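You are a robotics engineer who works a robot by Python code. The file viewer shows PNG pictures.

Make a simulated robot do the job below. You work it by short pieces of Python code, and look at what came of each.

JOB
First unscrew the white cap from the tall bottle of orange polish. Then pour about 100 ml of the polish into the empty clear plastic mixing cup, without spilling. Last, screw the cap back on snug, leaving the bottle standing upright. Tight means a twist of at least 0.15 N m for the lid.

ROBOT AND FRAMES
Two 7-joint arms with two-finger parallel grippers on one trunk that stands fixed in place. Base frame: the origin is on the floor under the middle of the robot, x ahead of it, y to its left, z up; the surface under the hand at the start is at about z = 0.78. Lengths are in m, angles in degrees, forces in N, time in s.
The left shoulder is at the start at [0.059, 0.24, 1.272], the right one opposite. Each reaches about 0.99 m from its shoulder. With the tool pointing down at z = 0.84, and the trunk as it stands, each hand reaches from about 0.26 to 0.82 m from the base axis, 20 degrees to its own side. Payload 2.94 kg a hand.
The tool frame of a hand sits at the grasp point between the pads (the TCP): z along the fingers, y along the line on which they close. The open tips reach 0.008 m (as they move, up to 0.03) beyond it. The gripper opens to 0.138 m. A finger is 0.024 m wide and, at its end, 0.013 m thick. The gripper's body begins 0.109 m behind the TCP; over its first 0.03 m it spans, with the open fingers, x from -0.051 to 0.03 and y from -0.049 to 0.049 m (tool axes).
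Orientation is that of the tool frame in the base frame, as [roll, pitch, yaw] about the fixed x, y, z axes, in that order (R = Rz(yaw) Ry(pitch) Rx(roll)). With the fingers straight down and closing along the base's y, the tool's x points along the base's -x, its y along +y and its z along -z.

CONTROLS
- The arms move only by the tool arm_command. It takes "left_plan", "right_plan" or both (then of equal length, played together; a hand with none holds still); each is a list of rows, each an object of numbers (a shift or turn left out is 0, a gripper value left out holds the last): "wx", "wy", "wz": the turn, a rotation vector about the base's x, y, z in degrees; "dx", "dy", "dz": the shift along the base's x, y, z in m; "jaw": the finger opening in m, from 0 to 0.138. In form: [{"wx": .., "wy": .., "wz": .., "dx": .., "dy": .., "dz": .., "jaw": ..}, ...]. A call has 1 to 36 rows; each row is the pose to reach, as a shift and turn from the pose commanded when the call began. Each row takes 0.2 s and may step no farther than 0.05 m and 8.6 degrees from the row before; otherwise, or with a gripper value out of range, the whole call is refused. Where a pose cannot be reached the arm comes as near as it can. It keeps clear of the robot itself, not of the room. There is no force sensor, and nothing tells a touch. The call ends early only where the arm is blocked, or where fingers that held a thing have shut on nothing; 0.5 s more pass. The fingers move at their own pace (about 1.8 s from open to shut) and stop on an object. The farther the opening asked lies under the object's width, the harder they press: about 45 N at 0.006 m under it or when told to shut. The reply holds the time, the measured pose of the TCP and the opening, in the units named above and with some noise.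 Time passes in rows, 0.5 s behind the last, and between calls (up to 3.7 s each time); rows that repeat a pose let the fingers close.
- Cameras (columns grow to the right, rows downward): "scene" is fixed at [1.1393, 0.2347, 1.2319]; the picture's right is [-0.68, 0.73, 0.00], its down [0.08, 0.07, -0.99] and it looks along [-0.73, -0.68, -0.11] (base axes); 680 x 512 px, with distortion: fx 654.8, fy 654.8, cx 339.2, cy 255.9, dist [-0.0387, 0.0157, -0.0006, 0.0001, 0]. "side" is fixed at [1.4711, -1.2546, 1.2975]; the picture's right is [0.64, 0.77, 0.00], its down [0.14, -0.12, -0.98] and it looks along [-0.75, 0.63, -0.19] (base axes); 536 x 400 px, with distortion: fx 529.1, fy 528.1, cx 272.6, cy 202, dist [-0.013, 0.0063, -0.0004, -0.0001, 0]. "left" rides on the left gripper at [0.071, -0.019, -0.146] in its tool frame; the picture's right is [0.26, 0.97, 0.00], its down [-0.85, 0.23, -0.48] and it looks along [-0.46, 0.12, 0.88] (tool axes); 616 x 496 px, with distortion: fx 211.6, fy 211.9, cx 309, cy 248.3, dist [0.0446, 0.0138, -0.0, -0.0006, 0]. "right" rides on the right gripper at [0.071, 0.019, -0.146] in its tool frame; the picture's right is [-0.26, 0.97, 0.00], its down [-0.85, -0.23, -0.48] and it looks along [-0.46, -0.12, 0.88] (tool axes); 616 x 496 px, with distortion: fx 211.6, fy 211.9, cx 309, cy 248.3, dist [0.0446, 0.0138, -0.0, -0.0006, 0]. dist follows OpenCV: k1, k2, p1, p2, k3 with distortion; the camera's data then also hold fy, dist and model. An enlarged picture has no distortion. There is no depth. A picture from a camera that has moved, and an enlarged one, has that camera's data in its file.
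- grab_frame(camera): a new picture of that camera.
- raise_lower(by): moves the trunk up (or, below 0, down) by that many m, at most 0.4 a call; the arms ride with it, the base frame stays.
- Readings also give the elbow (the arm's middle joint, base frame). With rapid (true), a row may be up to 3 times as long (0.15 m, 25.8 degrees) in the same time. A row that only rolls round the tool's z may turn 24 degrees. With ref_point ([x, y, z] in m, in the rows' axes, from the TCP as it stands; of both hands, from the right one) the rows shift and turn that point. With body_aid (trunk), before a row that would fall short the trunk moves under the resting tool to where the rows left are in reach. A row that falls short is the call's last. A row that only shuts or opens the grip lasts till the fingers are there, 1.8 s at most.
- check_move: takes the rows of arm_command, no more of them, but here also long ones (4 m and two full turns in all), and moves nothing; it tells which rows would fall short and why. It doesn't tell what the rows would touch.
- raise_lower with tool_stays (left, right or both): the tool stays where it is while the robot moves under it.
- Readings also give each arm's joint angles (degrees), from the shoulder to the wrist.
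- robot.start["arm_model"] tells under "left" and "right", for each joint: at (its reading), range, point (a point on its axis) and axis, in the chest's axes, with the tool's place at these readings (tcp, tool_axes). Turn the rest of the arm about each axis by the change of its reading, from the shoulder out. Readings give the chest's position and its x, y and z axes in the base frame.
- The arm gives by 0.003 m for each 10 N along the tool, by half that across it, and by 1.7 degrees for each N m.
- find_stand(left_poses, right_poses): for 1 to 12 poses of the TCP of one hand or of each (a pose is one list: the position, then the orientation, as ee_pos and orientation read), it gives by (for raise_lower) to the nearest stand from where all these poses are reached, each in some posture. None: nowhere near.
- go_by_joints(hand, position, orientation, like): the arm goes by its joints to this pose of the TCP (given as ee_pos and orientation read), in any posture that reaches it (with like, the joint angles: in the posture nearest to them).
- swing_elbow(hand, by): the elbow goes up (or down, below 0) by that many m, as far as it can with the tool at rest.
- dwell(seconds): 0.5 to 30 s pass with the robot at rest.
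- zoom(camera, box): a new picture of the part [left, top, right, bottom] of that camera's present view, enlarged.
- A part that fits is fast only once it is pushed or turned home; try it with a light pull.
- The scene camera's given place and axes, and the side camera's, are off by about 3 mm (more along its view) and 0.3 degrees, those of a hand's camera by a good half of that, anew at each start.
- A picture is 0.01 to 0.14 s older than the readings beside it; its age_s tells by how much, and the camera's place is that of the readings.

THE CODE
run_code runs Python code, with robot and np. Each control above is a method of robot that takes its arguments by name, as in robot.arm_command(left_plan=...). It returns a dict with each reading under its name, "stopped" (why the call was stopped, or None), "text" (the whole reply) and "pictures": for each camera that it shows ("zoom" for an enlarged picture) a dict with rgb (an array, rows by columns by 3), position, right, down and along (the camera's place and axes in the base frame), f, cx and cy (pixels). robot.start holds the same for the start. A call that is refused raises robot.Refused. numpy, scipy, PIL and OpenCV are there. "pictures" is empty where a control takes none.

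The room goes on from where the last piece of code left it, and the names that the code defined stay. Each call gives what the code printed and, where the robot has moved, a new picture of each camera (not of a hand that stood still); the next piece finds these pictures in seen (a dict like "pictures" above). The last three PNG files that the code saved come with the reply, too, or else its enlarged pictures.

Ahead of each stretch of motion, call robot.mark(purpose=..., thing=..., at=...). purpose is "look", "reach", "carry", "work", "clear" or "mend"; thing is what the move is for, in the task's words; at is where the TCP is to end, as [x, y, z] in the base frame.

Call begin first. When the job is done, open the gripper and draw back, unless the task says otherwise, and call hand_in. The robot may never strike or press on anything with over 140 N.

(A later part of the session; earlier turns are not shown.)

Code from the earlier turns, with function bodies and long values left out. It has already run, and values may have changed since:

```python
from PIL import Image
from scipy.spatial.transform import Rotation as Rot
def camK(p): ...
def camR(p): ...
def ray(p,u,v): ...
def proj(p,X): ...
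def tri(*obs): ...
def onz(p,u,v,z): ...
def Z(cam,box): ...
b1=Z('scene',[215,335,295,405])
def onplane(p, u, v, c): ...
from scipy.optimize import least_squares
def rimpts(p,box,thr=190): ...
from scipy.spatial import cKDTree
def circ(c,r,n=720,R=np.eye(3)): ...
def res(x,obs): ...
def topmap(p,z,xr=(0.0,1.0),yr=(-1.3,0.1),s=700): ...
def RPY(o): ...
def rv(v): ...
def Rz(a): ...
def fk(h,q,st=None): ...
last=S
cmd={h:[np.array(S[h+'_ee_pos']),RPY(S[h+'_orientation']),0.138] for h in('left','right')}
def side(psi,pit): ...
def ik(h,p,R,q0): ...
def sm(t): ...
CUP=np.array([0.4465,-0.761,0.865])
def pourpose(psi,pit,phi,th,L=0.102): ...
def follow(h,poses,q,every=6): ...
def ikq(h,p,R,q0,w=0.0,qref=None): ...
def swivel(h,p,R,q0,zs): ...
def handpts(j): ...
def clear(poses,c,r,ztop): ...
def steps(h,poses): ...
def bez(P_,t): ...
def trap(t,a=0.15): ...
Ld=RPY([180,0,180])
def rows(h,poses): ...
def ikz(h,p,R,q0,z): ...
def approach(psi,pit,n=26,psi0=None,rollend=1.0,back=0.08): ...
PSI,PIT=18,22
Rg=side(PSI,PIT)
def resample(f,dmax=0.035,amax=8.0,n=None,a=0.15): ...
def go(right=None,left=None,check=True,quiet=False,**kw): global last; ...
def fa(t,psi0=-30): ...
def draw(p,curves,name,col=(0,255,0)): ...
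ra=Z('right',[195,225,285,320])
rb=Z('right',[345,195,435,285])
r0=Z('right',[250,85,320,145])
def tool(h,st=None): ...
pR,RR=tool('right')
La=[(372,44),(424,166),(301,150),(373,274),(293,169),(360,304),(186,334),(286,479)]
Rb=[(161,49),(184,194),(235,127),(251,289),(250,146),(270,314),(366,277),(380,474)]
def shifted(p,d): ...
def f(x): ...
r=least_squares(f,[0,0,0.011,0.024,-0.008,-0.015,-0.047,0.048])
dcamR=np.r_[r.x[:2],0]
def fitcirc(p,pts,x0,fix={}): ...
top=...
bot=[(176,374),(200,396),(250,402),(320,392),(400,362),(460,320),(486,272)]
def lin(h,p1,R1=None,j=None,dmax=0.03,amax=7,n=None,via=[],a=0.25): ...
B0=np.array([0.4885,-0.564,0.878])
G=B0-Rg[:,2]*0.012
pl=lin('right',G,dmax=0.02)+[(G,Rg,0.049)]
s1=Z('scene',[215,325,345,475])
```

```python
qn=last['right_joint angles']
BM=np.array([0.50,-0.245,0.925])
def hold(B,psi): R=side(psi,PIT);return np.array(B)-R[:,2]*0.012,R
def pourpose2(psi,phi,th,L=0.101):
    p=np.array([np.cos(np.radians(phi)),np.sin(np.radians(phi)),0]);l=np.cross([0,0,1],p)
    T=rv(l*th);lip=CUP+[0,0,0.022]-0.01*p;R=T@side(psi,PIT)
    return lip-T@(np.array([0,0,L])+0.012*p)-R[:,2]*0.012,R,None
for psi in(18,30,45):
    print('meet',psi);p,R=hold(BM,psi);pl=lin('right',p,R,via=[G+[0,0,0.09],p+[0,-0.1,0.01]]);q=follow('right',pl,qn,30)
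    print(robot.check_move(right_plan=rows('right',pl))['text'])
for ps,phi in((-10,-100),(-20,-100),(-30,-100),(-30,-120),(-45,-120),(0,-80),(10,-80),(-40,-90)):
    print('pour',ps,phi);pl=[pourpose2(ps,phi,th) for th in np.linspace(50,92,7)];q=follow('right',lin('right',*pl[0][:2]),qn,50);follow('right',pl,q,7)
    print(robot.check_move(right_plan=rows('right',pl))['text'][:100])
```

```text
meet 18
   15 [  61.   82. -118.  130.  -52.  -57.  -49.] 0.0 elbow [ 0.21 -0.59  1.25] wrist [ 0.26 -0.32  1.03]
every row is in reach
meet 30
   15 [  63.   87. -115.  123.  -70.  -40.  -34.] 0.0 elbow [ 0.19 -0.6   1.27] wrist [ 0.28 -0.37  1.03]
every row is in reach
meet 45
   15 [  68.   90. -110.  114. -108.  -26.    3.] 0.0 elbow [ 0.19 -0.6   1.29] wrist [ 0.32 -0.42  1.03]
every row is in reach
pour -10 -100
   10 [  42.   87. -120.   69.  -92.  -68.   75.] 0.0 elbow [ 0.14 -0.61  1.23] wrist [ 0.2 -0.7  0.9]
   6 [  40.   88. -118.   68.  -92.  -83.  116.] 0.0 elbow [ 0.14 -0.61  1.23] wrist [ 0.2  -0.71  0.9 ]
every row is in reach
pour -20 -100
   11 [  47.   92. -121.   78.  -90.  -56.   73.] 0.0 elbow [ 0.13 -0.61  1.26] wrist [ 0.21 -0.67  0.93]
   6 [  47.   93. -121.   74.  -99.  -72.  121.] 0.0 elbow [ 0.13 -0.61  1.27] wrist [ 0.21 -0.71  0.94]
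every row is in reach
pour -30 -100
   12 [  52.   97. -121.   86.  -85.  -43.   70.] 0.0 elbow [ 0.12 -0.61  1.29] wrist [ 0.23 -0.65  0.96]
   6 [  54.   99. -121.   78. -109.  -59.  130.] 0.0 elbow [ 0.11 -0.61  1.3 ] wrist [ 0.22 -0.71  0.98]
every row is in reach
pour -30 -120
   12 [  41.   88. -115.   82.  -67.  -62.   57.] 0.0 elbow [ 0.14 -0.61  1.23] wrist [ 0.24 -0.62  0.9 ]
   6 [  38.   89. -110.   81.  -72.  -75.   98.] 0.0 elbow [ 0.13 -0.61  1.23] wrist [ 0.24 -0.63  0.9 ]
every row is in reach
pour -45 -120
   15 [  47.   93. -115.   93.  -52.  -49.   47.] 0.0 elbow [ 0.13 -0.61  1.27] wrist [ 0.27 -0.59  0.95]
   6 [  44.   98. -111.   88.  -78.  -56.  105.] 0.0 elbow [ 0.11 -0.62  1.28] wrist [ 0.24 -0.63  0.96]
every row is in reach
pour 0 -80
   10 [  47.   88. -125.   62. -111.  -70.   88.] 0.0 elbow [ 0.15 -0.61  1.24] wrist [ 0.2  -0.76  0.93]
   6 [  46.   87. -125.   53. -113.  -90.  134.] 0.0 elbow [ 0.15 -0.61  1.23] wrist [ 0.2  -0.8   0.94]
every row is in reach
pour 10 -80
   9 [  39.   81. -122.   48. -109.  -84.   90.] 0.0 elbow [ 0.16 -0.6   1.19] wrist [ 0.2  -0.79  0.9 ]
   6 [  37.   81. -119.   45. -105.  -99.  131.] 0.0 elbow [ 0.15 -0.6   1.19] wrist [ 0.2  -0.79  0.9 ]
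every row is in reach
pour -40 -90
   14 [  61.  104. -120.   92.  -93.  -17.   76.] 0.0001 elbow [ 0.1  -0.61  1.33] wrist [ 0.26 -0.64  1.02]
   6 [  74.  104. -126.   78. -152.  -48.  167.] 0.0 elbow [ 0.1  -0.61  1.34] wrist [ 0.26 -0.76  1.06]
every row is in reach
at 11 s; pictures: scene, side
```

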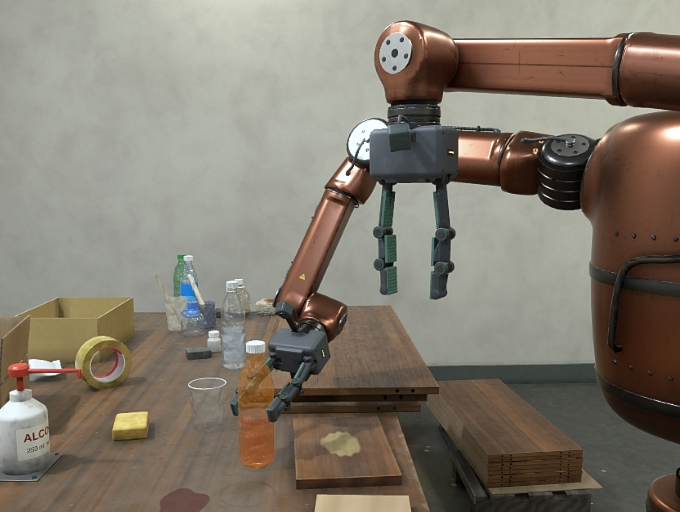

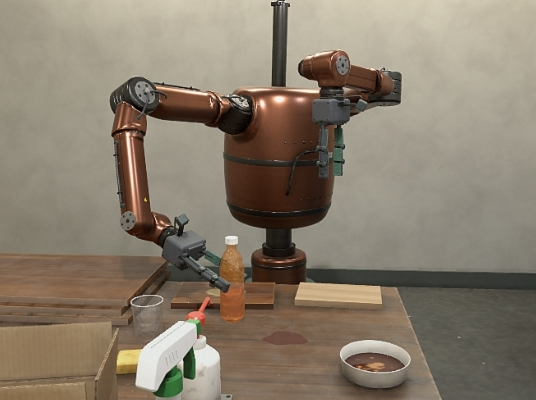

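```python
PM,RM=hold(BM,25)
pl=lin('right',PM,RM,via=[G+[0,0,0.10],PM+[0,-0.1,0.0]],dmax=0.032);n=len(pl)
print(n,[(p[0]-G).round(3).tolist() for p in pl[:7]])
l0=cmd['left'][0].copy();l1=np.array([BM[0],BM[1],1.085])
lp=[(l0+(l1-l0)*sm(i/n)**2,Rz(-170-78*trap(i/n))@Ld,0.055) for i in range(1,n+1)]
robot.mark(purpose='carry',thing='bottle of orange polish',at=PM.tolist())
go(pl,lp);
za=Z('scene',[355,290,475,390]);zb=Z('left',[230,170,390,310]);zc=Z('right',[170,0,340,150])
zs=Z('side',[290,160,370,240])
for p,nm in((za,'a'),(zb,'b'),(zs,'c')):Image.fromarray(p['rgb']).save(nm+'.png')
```

```text
15 [[0.0, 0.0, 0.004], [0.0, 0.002, 0.016], [0.001, 0.012, 0.034], [0.002, 0.036, 0.05], [0.003, 0.066, 0.058], [0.005, 0.097, 0.061], [0.006, 0.128, 0.061]]
right t 14.4 pos [0.4908, -0.2491, 0.9296] err mm [0.9 0.6 0.1] deg [-0.  -0.2  0. ] jaw 0.0572 q [62.3, 85.5, -116.9, 126.4, -61.0, -46.6, -42.0] elbow [0.1983, -0.5934, 1.2623]
left t 14.4 pos [0.5009, -0.2448, 1.0858] err mm [0.9 0.2 0.8] deg [ 0.2 -0.3 -0.2] jaw 0.0546 q [102.0, 2.6, -64.6, 72.9, 91.8, -97.5, -157.4] elbow [0.4061, 0.0981, 1.2971]
at 14 s; pictures: scene, right, left, side, a.png, b.png, c.png
```

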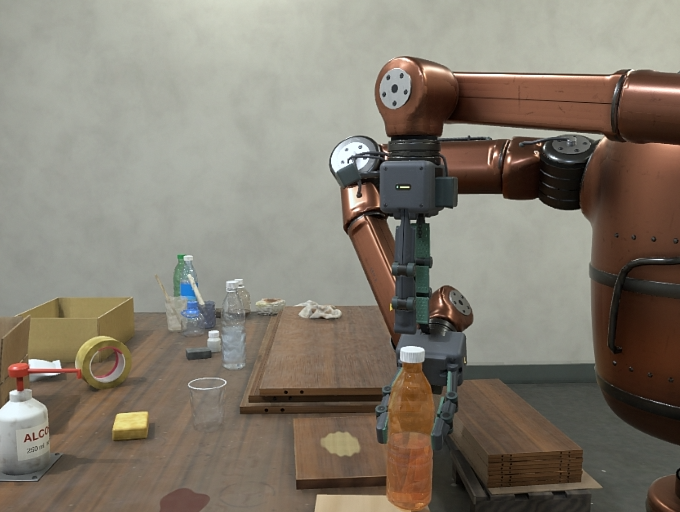

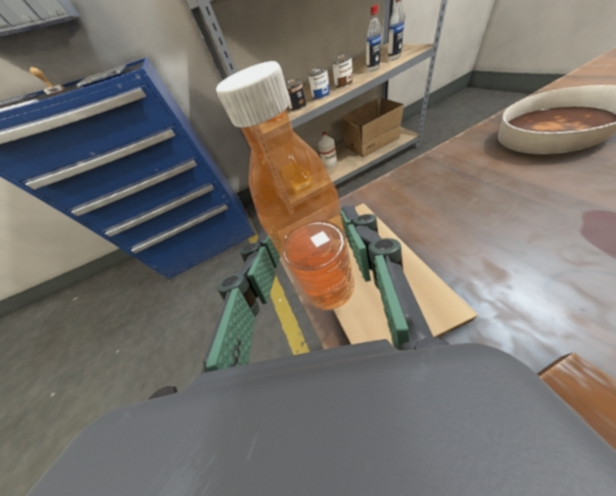

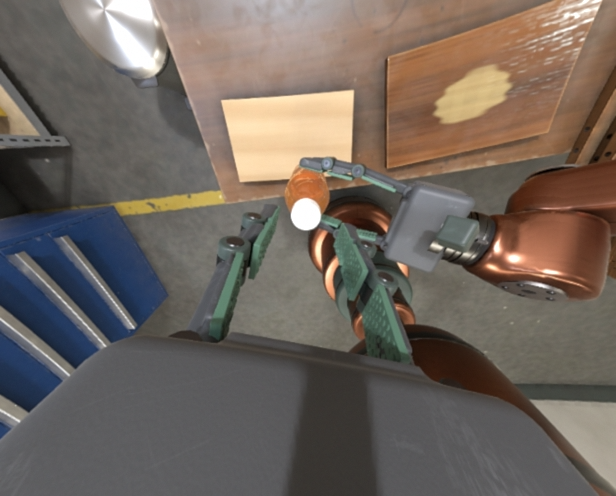

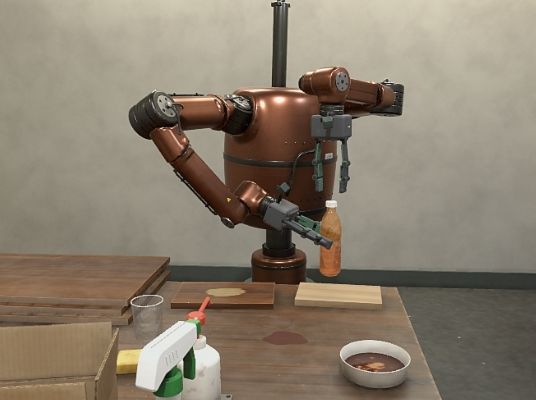

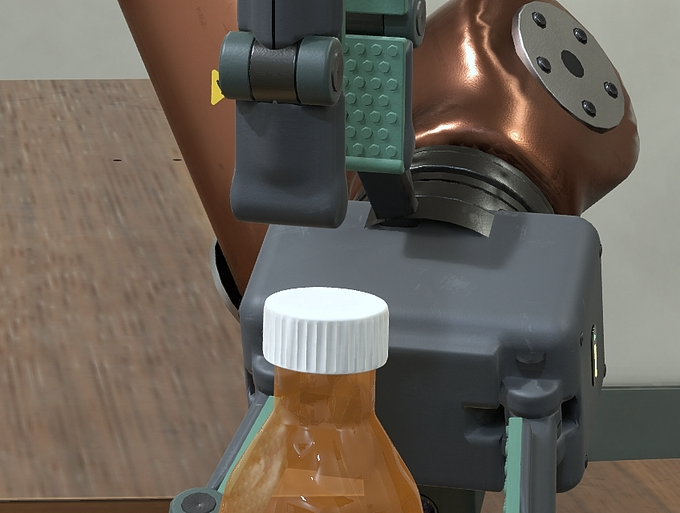

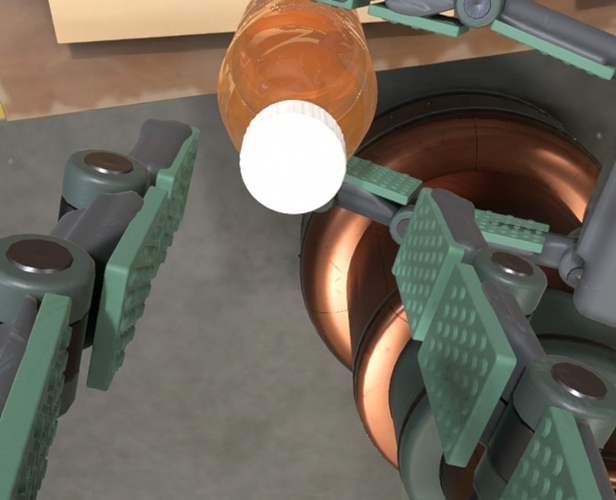

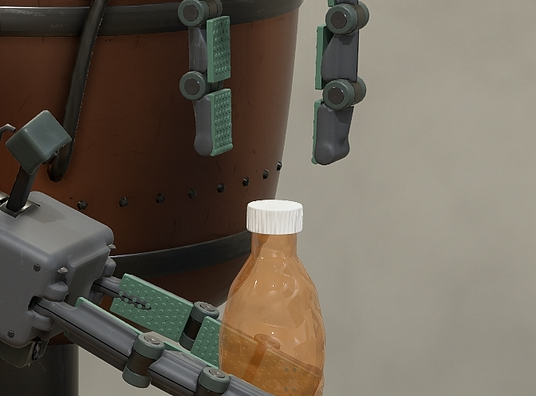

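```python
pL,RL=tool('left');pR,RR=tool('right')
def padpts(j,w=0.0113,zs=(-0.0045,0.028)):
    return np.array([[x,s*j/2,z] for x in(-w,w) for s in(-1,1) for z in zs])
cap=np.array([BM[0],BM[1],1.0285])
za=Z('scene',[380,290,450,372]);zs=Z('side',[305,168,357,215]);zb=Z('left',[255,185,365,300])
pLc,RLc=cmd['left'][:2]
for p,nm in((za,'a'),(zb,'b'),(zs,'c')):
    W=pLc+padpts(0.0556)@RLc.T
    draw(p,[W,circ(cap,0.015,25),cap[None]],nm+'.png',(255,0,0));print(nm,proj(p,W).round().tolist(),proj(p,cap))
```

```text
a [[331.0, 108.0], [329.0, 276.0], [401.0, 61.0], [399.0, 218.0], [216.0, 100.0], [215.0, 266.0], [293.0, 54.0], [291.0, 210.0]] [[307.5629 382.4554]]
b [[139.0, 277.0], [165.0, 202.0], [440.0, 347.0], [421.0, 265.0], [164.0, 160.0], [187.0, 99.0], [483.0, 240.0], [457.0, 169.0]] [[309.3538 137.4469]]
c [[342.0, 99.0], [339.0, 201.0], [179.0, 87.0], [177.0, 187.0], [315.0, 109.0], [313.0, 212.0], [151.0, 97.0], [149.0, 198.0]] [[242.1677 287.2378]]
at 14 s; pictures: a.png, b.png, c.png
```

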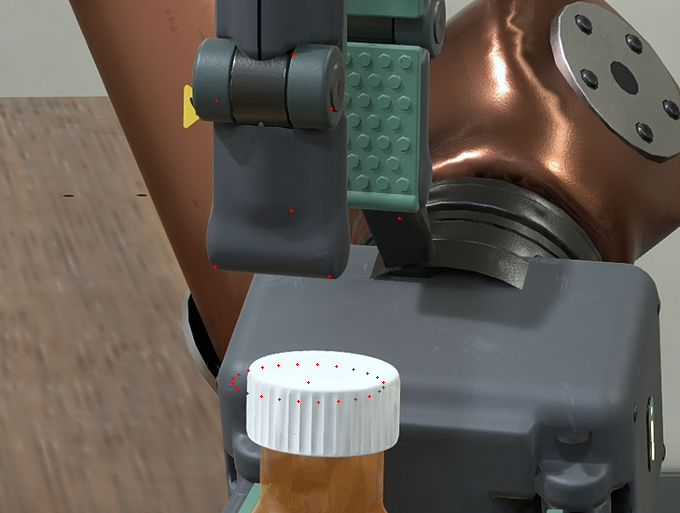

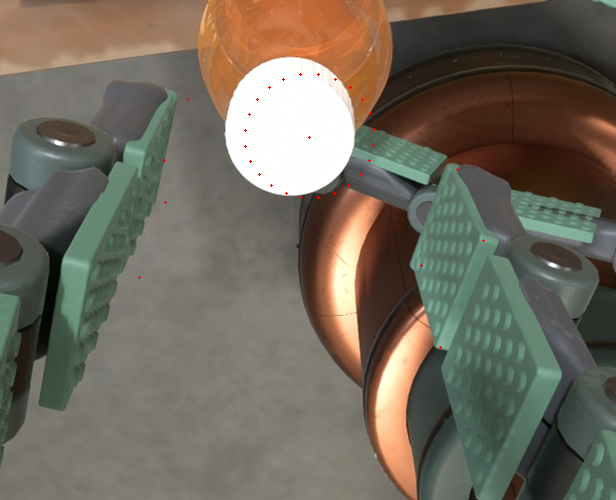

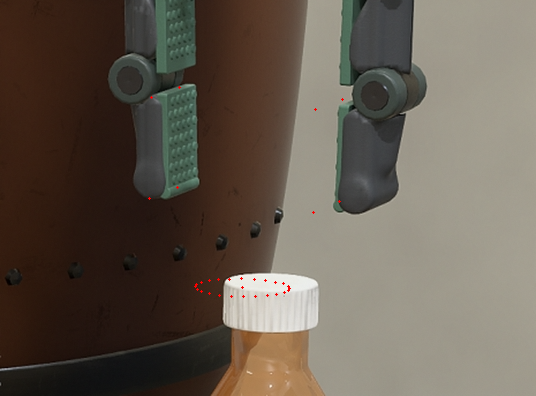

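```python
za=Z('scene',[370,335,455,512]);zs=Z('side',[305,195,357,282])
for p,nm,uv in((za,'a',None),(zs,'b',None)):
    off=(np.array([-0.6,0.8,0])*0.0032+[0,0,0.0024]) if nm=='a' else (np.array([0.72,0.69,0])*0.0092+[0,0,0.0016])
    c=cap+off
    draw(p,[circ(c,0.015,17),circ(c-[0,0,0.1155],0.0285,41),circ(c-[0,0,0.19],0.0285,41)],nm+'.png',(0,0,255))
```

```text
at 14 s; pictures: a.png, b.png
```

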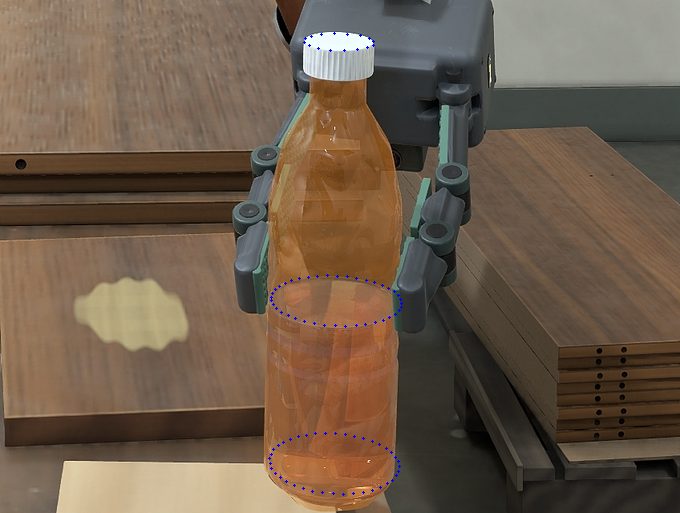

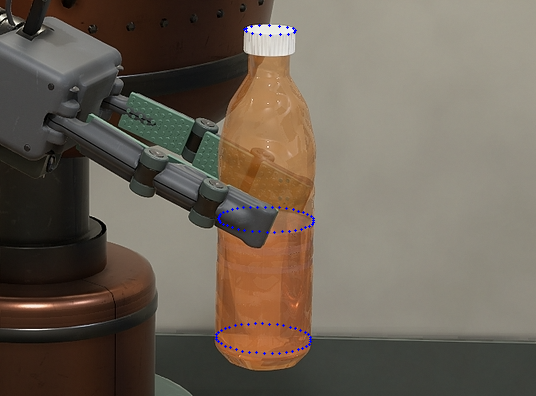

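```python
LC=np.array([BM[0]+0.0028,BM[1]+0.0017,1.0385]);YAW0=-248
ref_r=Z('right',[190,30,330,170]);ref_s=Z('scene',[380,320,450,390]);ref_d=Z('side',[305,182,357,229])
robot.mark(purpose='reach',thing='white cap',at=LC.tolist())
pl=lin('left',LC,dmax=0.02,j=0.046);pl+=[(LC,pl[-1][1],0.021)]
go(left=pl)
def views(name='v'):
    a=Z('right',[190,30,330,170]);b=Z('scene',[380,320,450,390]);c=Z('side',[305,182,357,229])
    for p,r_,k in((a,ref_r,'a'),(b,ref_s,'b'),(c,ref_d,'c')):Image.fromarray(np.hstack([r_['rgb'],p['rgb']])).save(name+k+'.png')
    return a,b,c
v0=views()
```

```text
left t 17.5 pos [0.5018, -0.2435, 1.0404] err mm [-1.  -0.2  1.9] deg [ 0.4 -0.1 -0.2] jaw 0.029 q [98.3, 2.1, -68.3, 74.0, 89.5, -94.1, -157.3] elbow [0.4081, 0.1038, 1.2755]
at 18 s; pictures: scene, left, side, va.png, vb.png, vc.png
```

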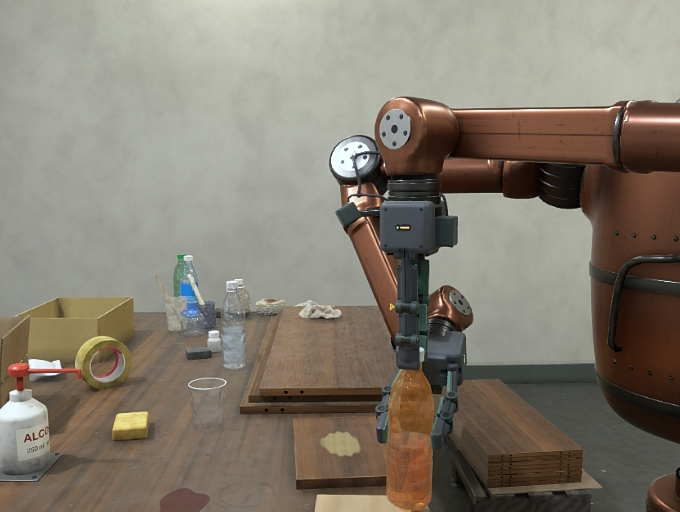

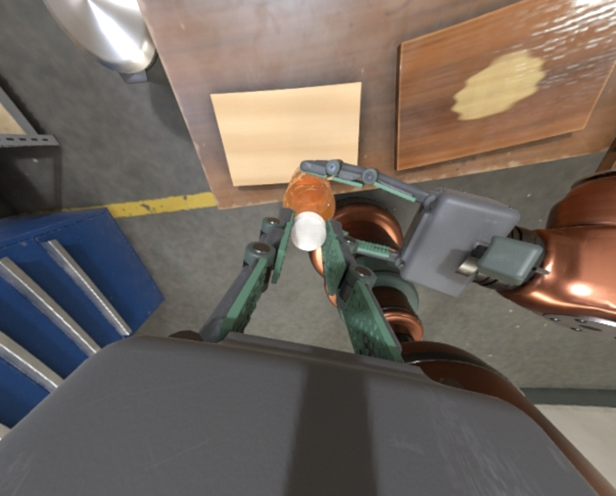

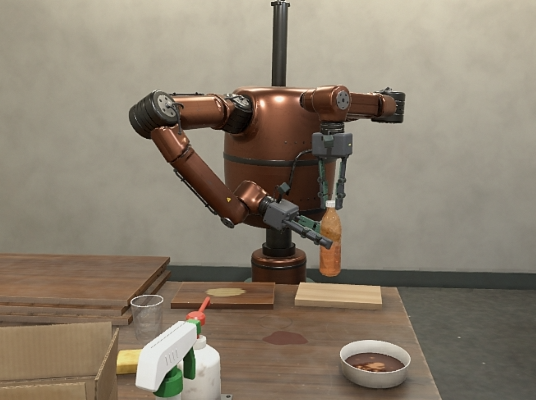

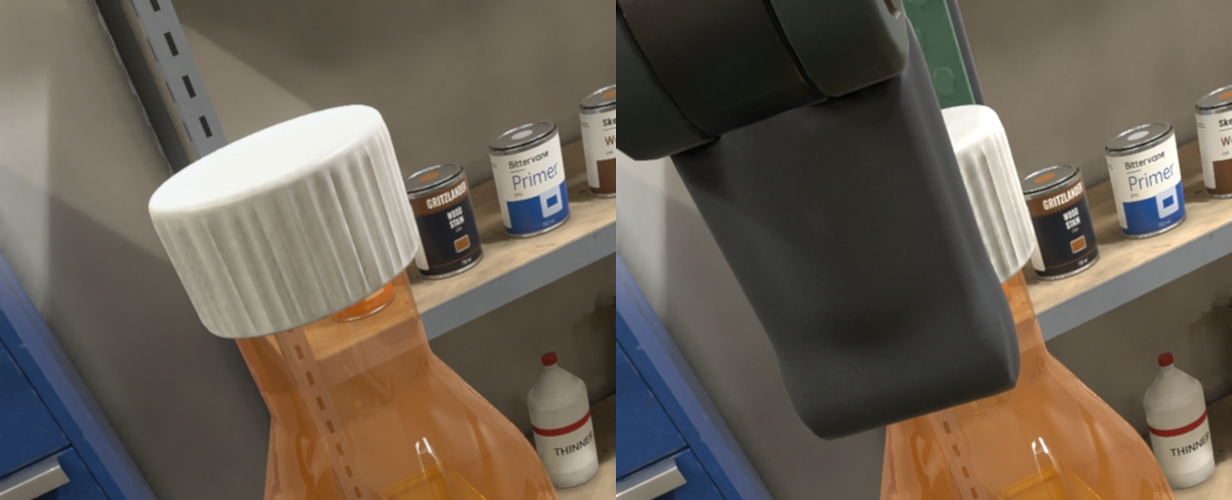

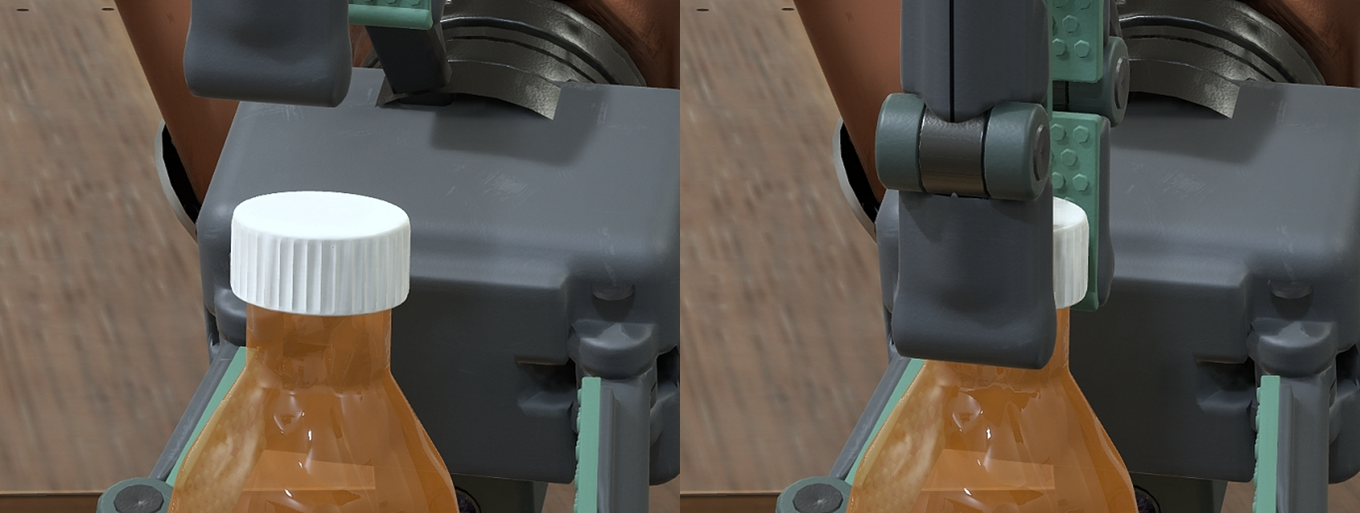

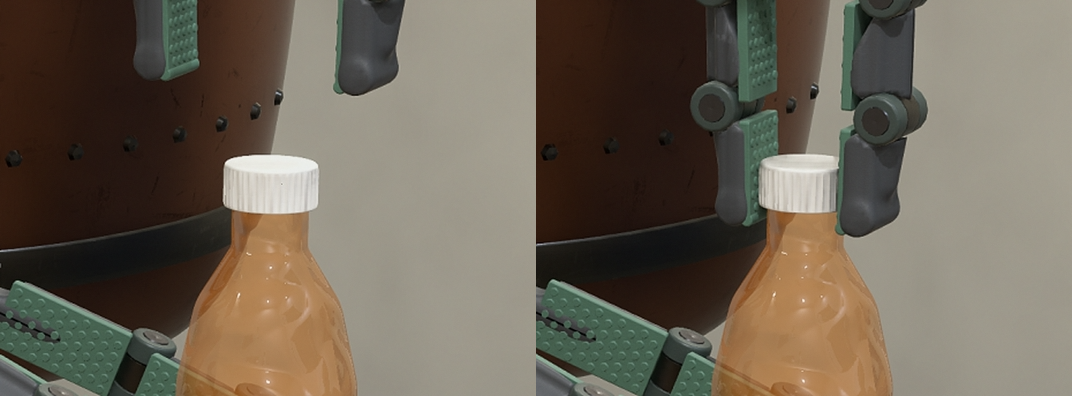

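```python
PITCH=0.003
def twist(a0,a1,z0,z1,step=20,xy=None):
    xy=LC[:2] if xy is None else xy
    n=max(1,int(np.ceil(abs(a1-a0)/step/0.85)));return [(np.r_[xy,z0+(z1-z0)*trap(i/n)],Rz(YAW0+a0+(a1-a0)*trap(i/n))@Ld,None) for i in range(1,n+1)]
robot.mark(purpose='work',thing='white cap',at=(LC+[0,0,0.003]).tolist())
go(left=twist(0,180,LC[2],LC[2]+PITCH/2));print(last['right_ee_pos'],last['right_orientation'])
ref_r,ref_s,ref_d=v0
v1=views()
```

```text
left t 20.6 pos [0.5019, -0.2427, 1.0416] err mm [-0.9  0.6  1.6] deg [-0.7  0.1 -0. ] jaw 0.029 q [97.8, 2.5, -67.3, 74.6, 88.9, -94.0, 23.0] elbow [0.4109, 0.1023, 1.2702]
[0.491, -0.2486, 0.9296] [-179.3, -67.9, 24.3]
at 21 s; pictures: scene, left, side, va.png, vb.png, vc.png
```

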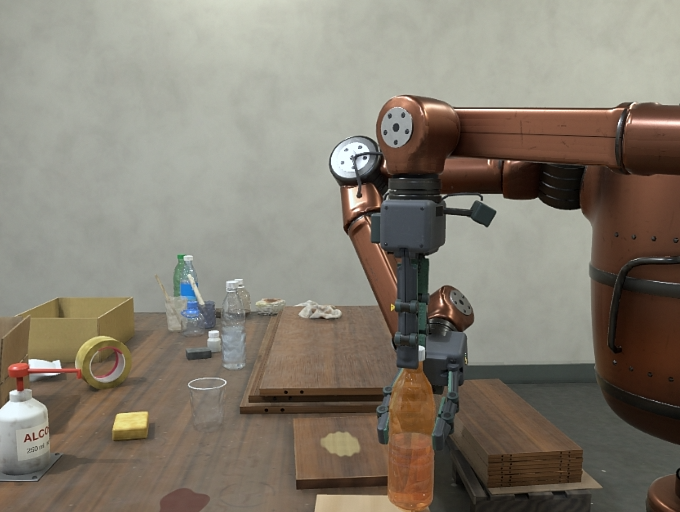

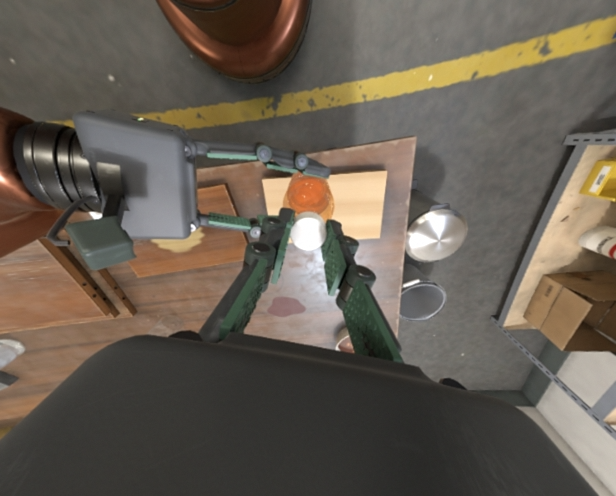

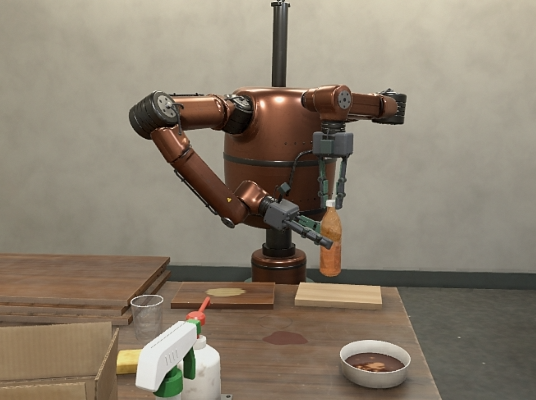

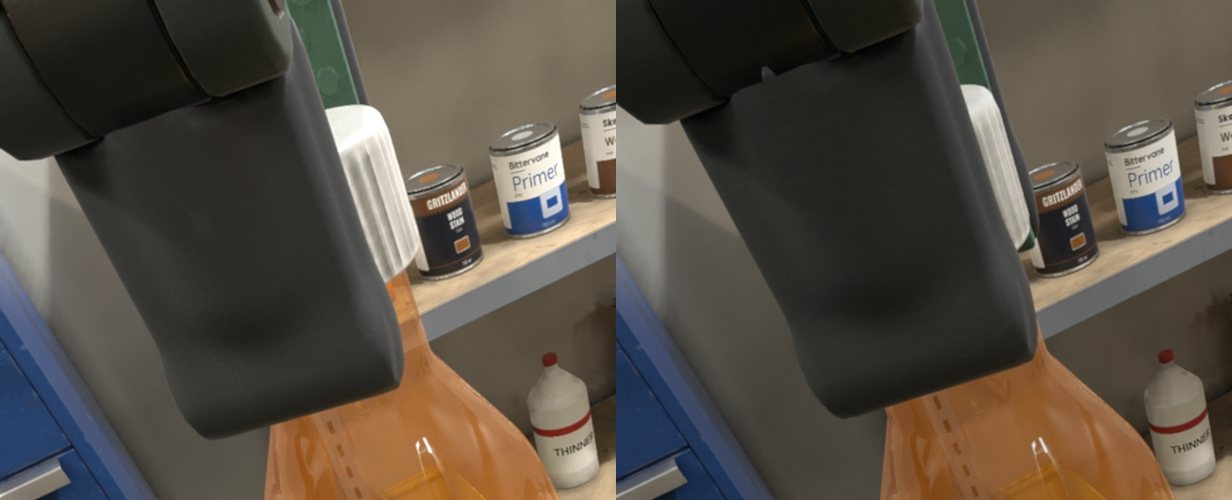

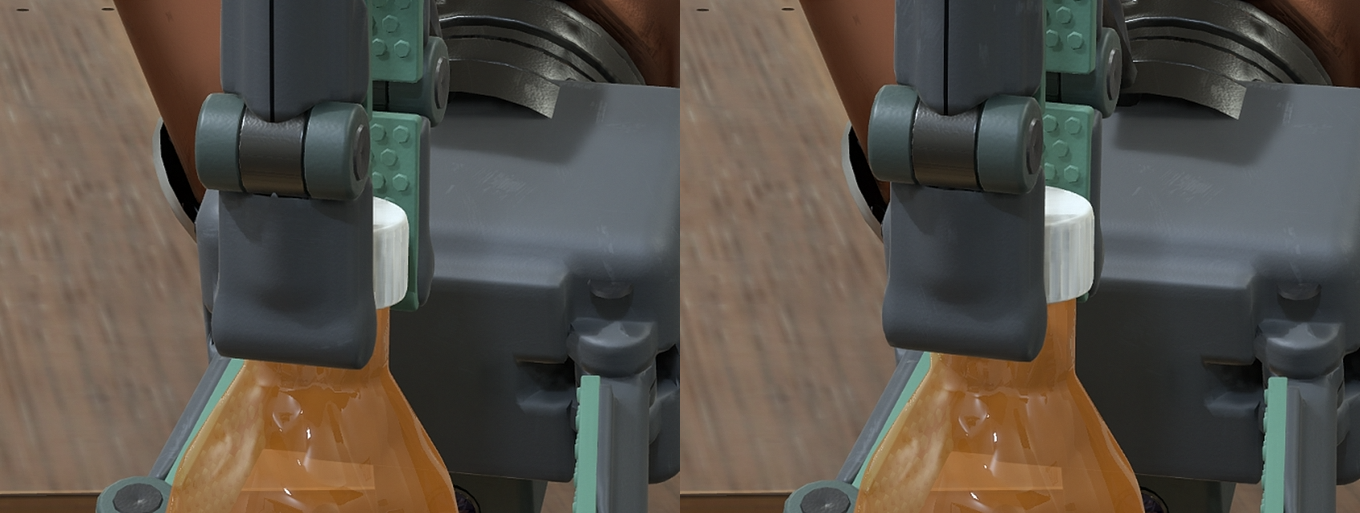

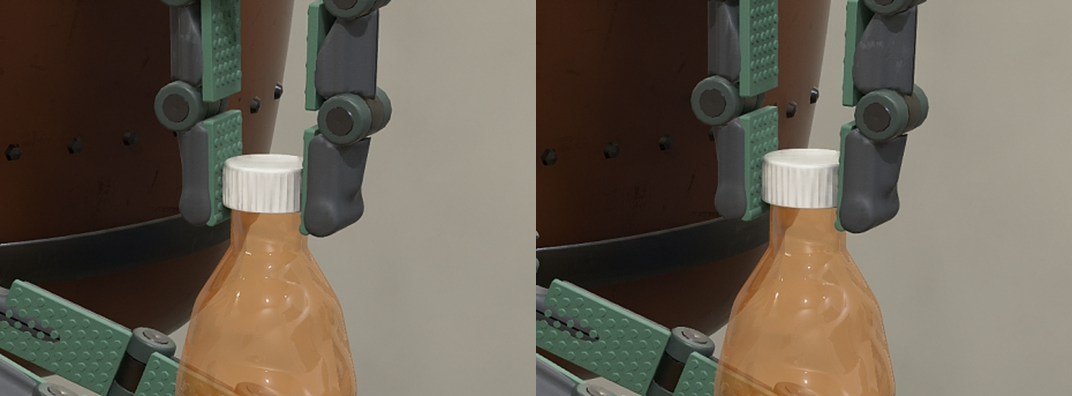

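```python
ECC=np.array([0.001,0,0]);CAX=LC+Rz(YAW0)@Ld@ECC
def capose(a,z,j=None):
    R=Rz(YAW0+a)@Ld;return (np.r_[CAX[:2],z]-R@ECC,R,j)
def twist(a0,a1,z0,z1,step=20):
    n=max(1,int(np.ceil(abs(a1-a0)/step/0.85)));return [capose(a0+(a1-a0)*trap(i/n),z0+(z1-z0)*trap(i/n)) for i in range(1,n+1)]
A1=325;z1_=LC[2]+PITCH*A1/360
pl=twist(180,A1,LC[2]+PITCH/2,z1_)+[capose(A1,z1_+0.003)]
try: go(left=pl)
except robot.Refused as e: print(e)
print(last['right_ee_pos'],last['right_orientation'])
ref_r,ref_s,ref_d=v1
v2=views()
```

```text
left t 23.0 pos [0.5027, -0.2422, 1.0451] err mm [-0.7  1.1  0.9] deg [ 0.2 -0.1 -0. ] jaw 0.029 q [97.6, 1.7, -66.3, 73.6, 88.1, -95.9, 167.6] elbow [0.4088, 0.1021, 1.2681]
[0.4913, -0.2495, 0.9296] [-179.7, -68.1, 24.5]
at 23 s; pictures: scene, left, side, va.png, vb.png, vc.png
```

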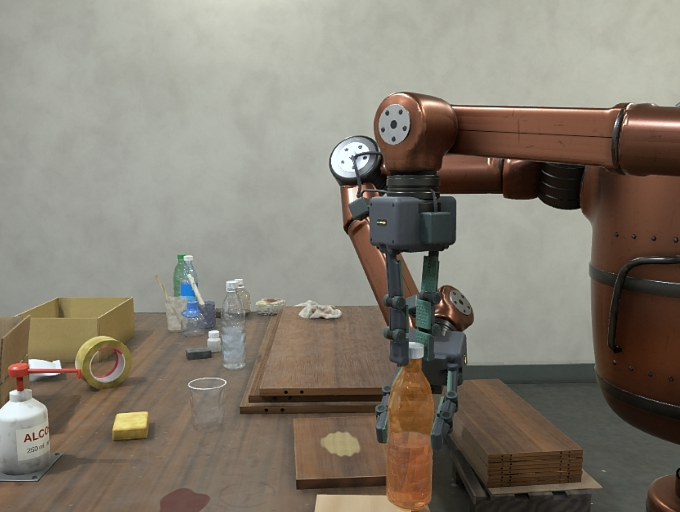

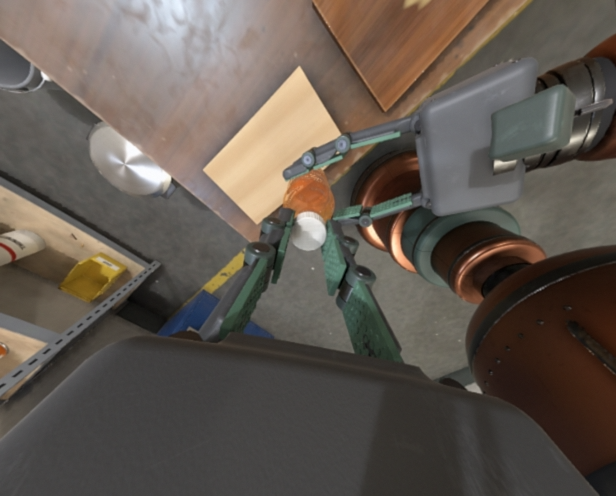

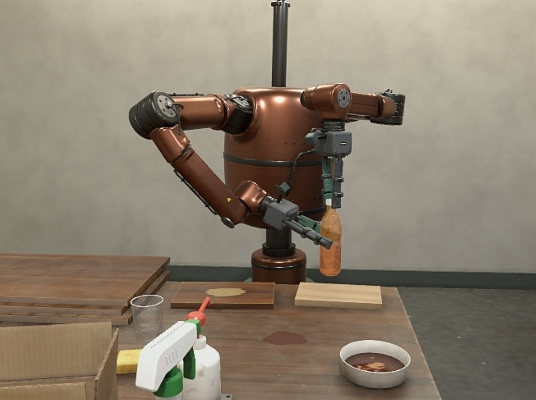

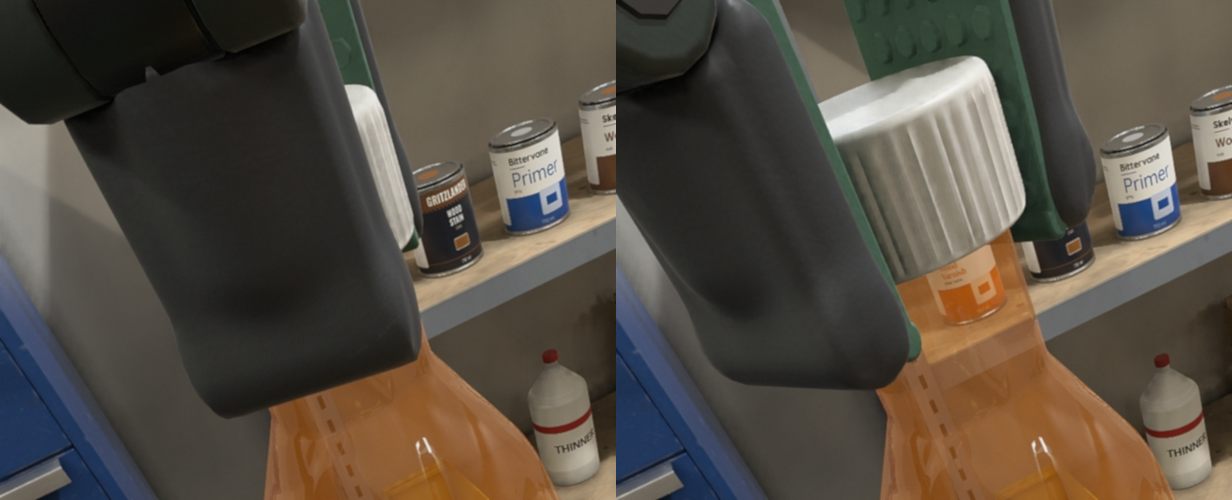

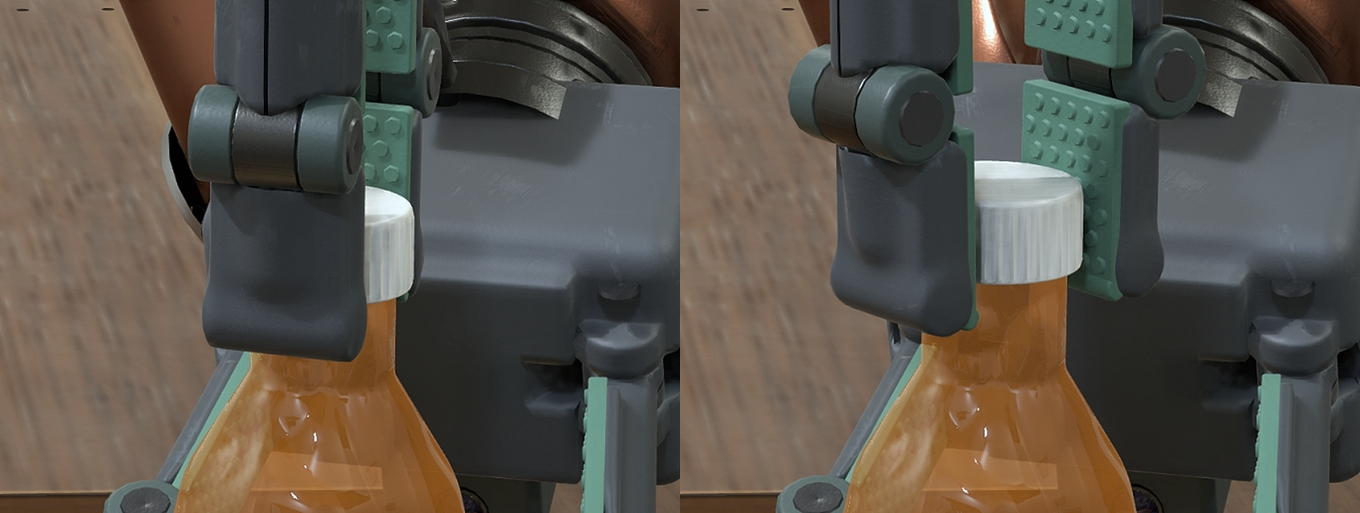

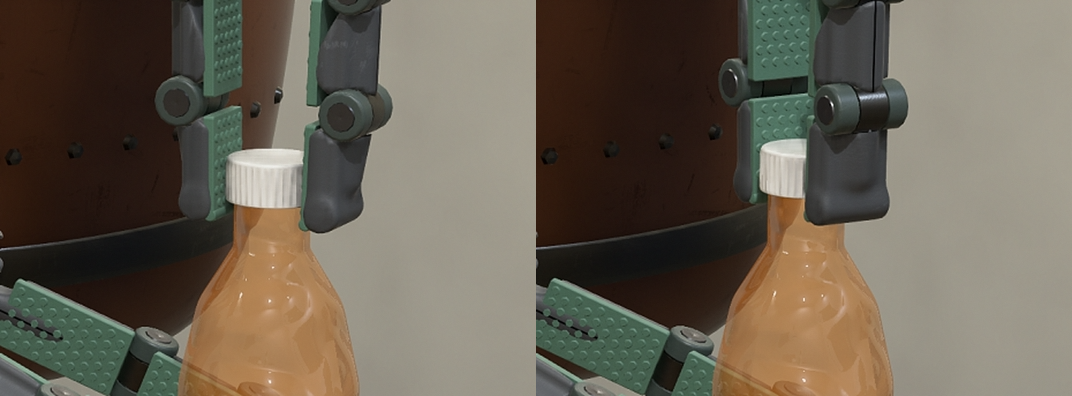

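```python
up=capose(A1,1.080)[0]
robot.mark(purpose='carry',thing='white cap',at=up.tolist())
go(left=lin('left',up,dmax=0.012));print(last['right_ee_pos'],last['right_orientation'])
ref_r,ref_s,ref_d=v2
v3=views()
```

```text
left t 24.3 pos [0.5048, -0.2414, 1.0812] err mm [1.4 1.9 1.2] deg [ 0.2 -0.   0. ] jaw 0.029 q [100.3, 2.1, -63.6, 72.3, 89.9, -98.5, 167.0] elbow [0.4081, 0.1005, 1.2887]
[0.4911, -0.2493, 0.9293] [180.0, -68.1, 24.8]
at 24 s; pictures: scene, left, side, va.png, vb.png, vc.png
```

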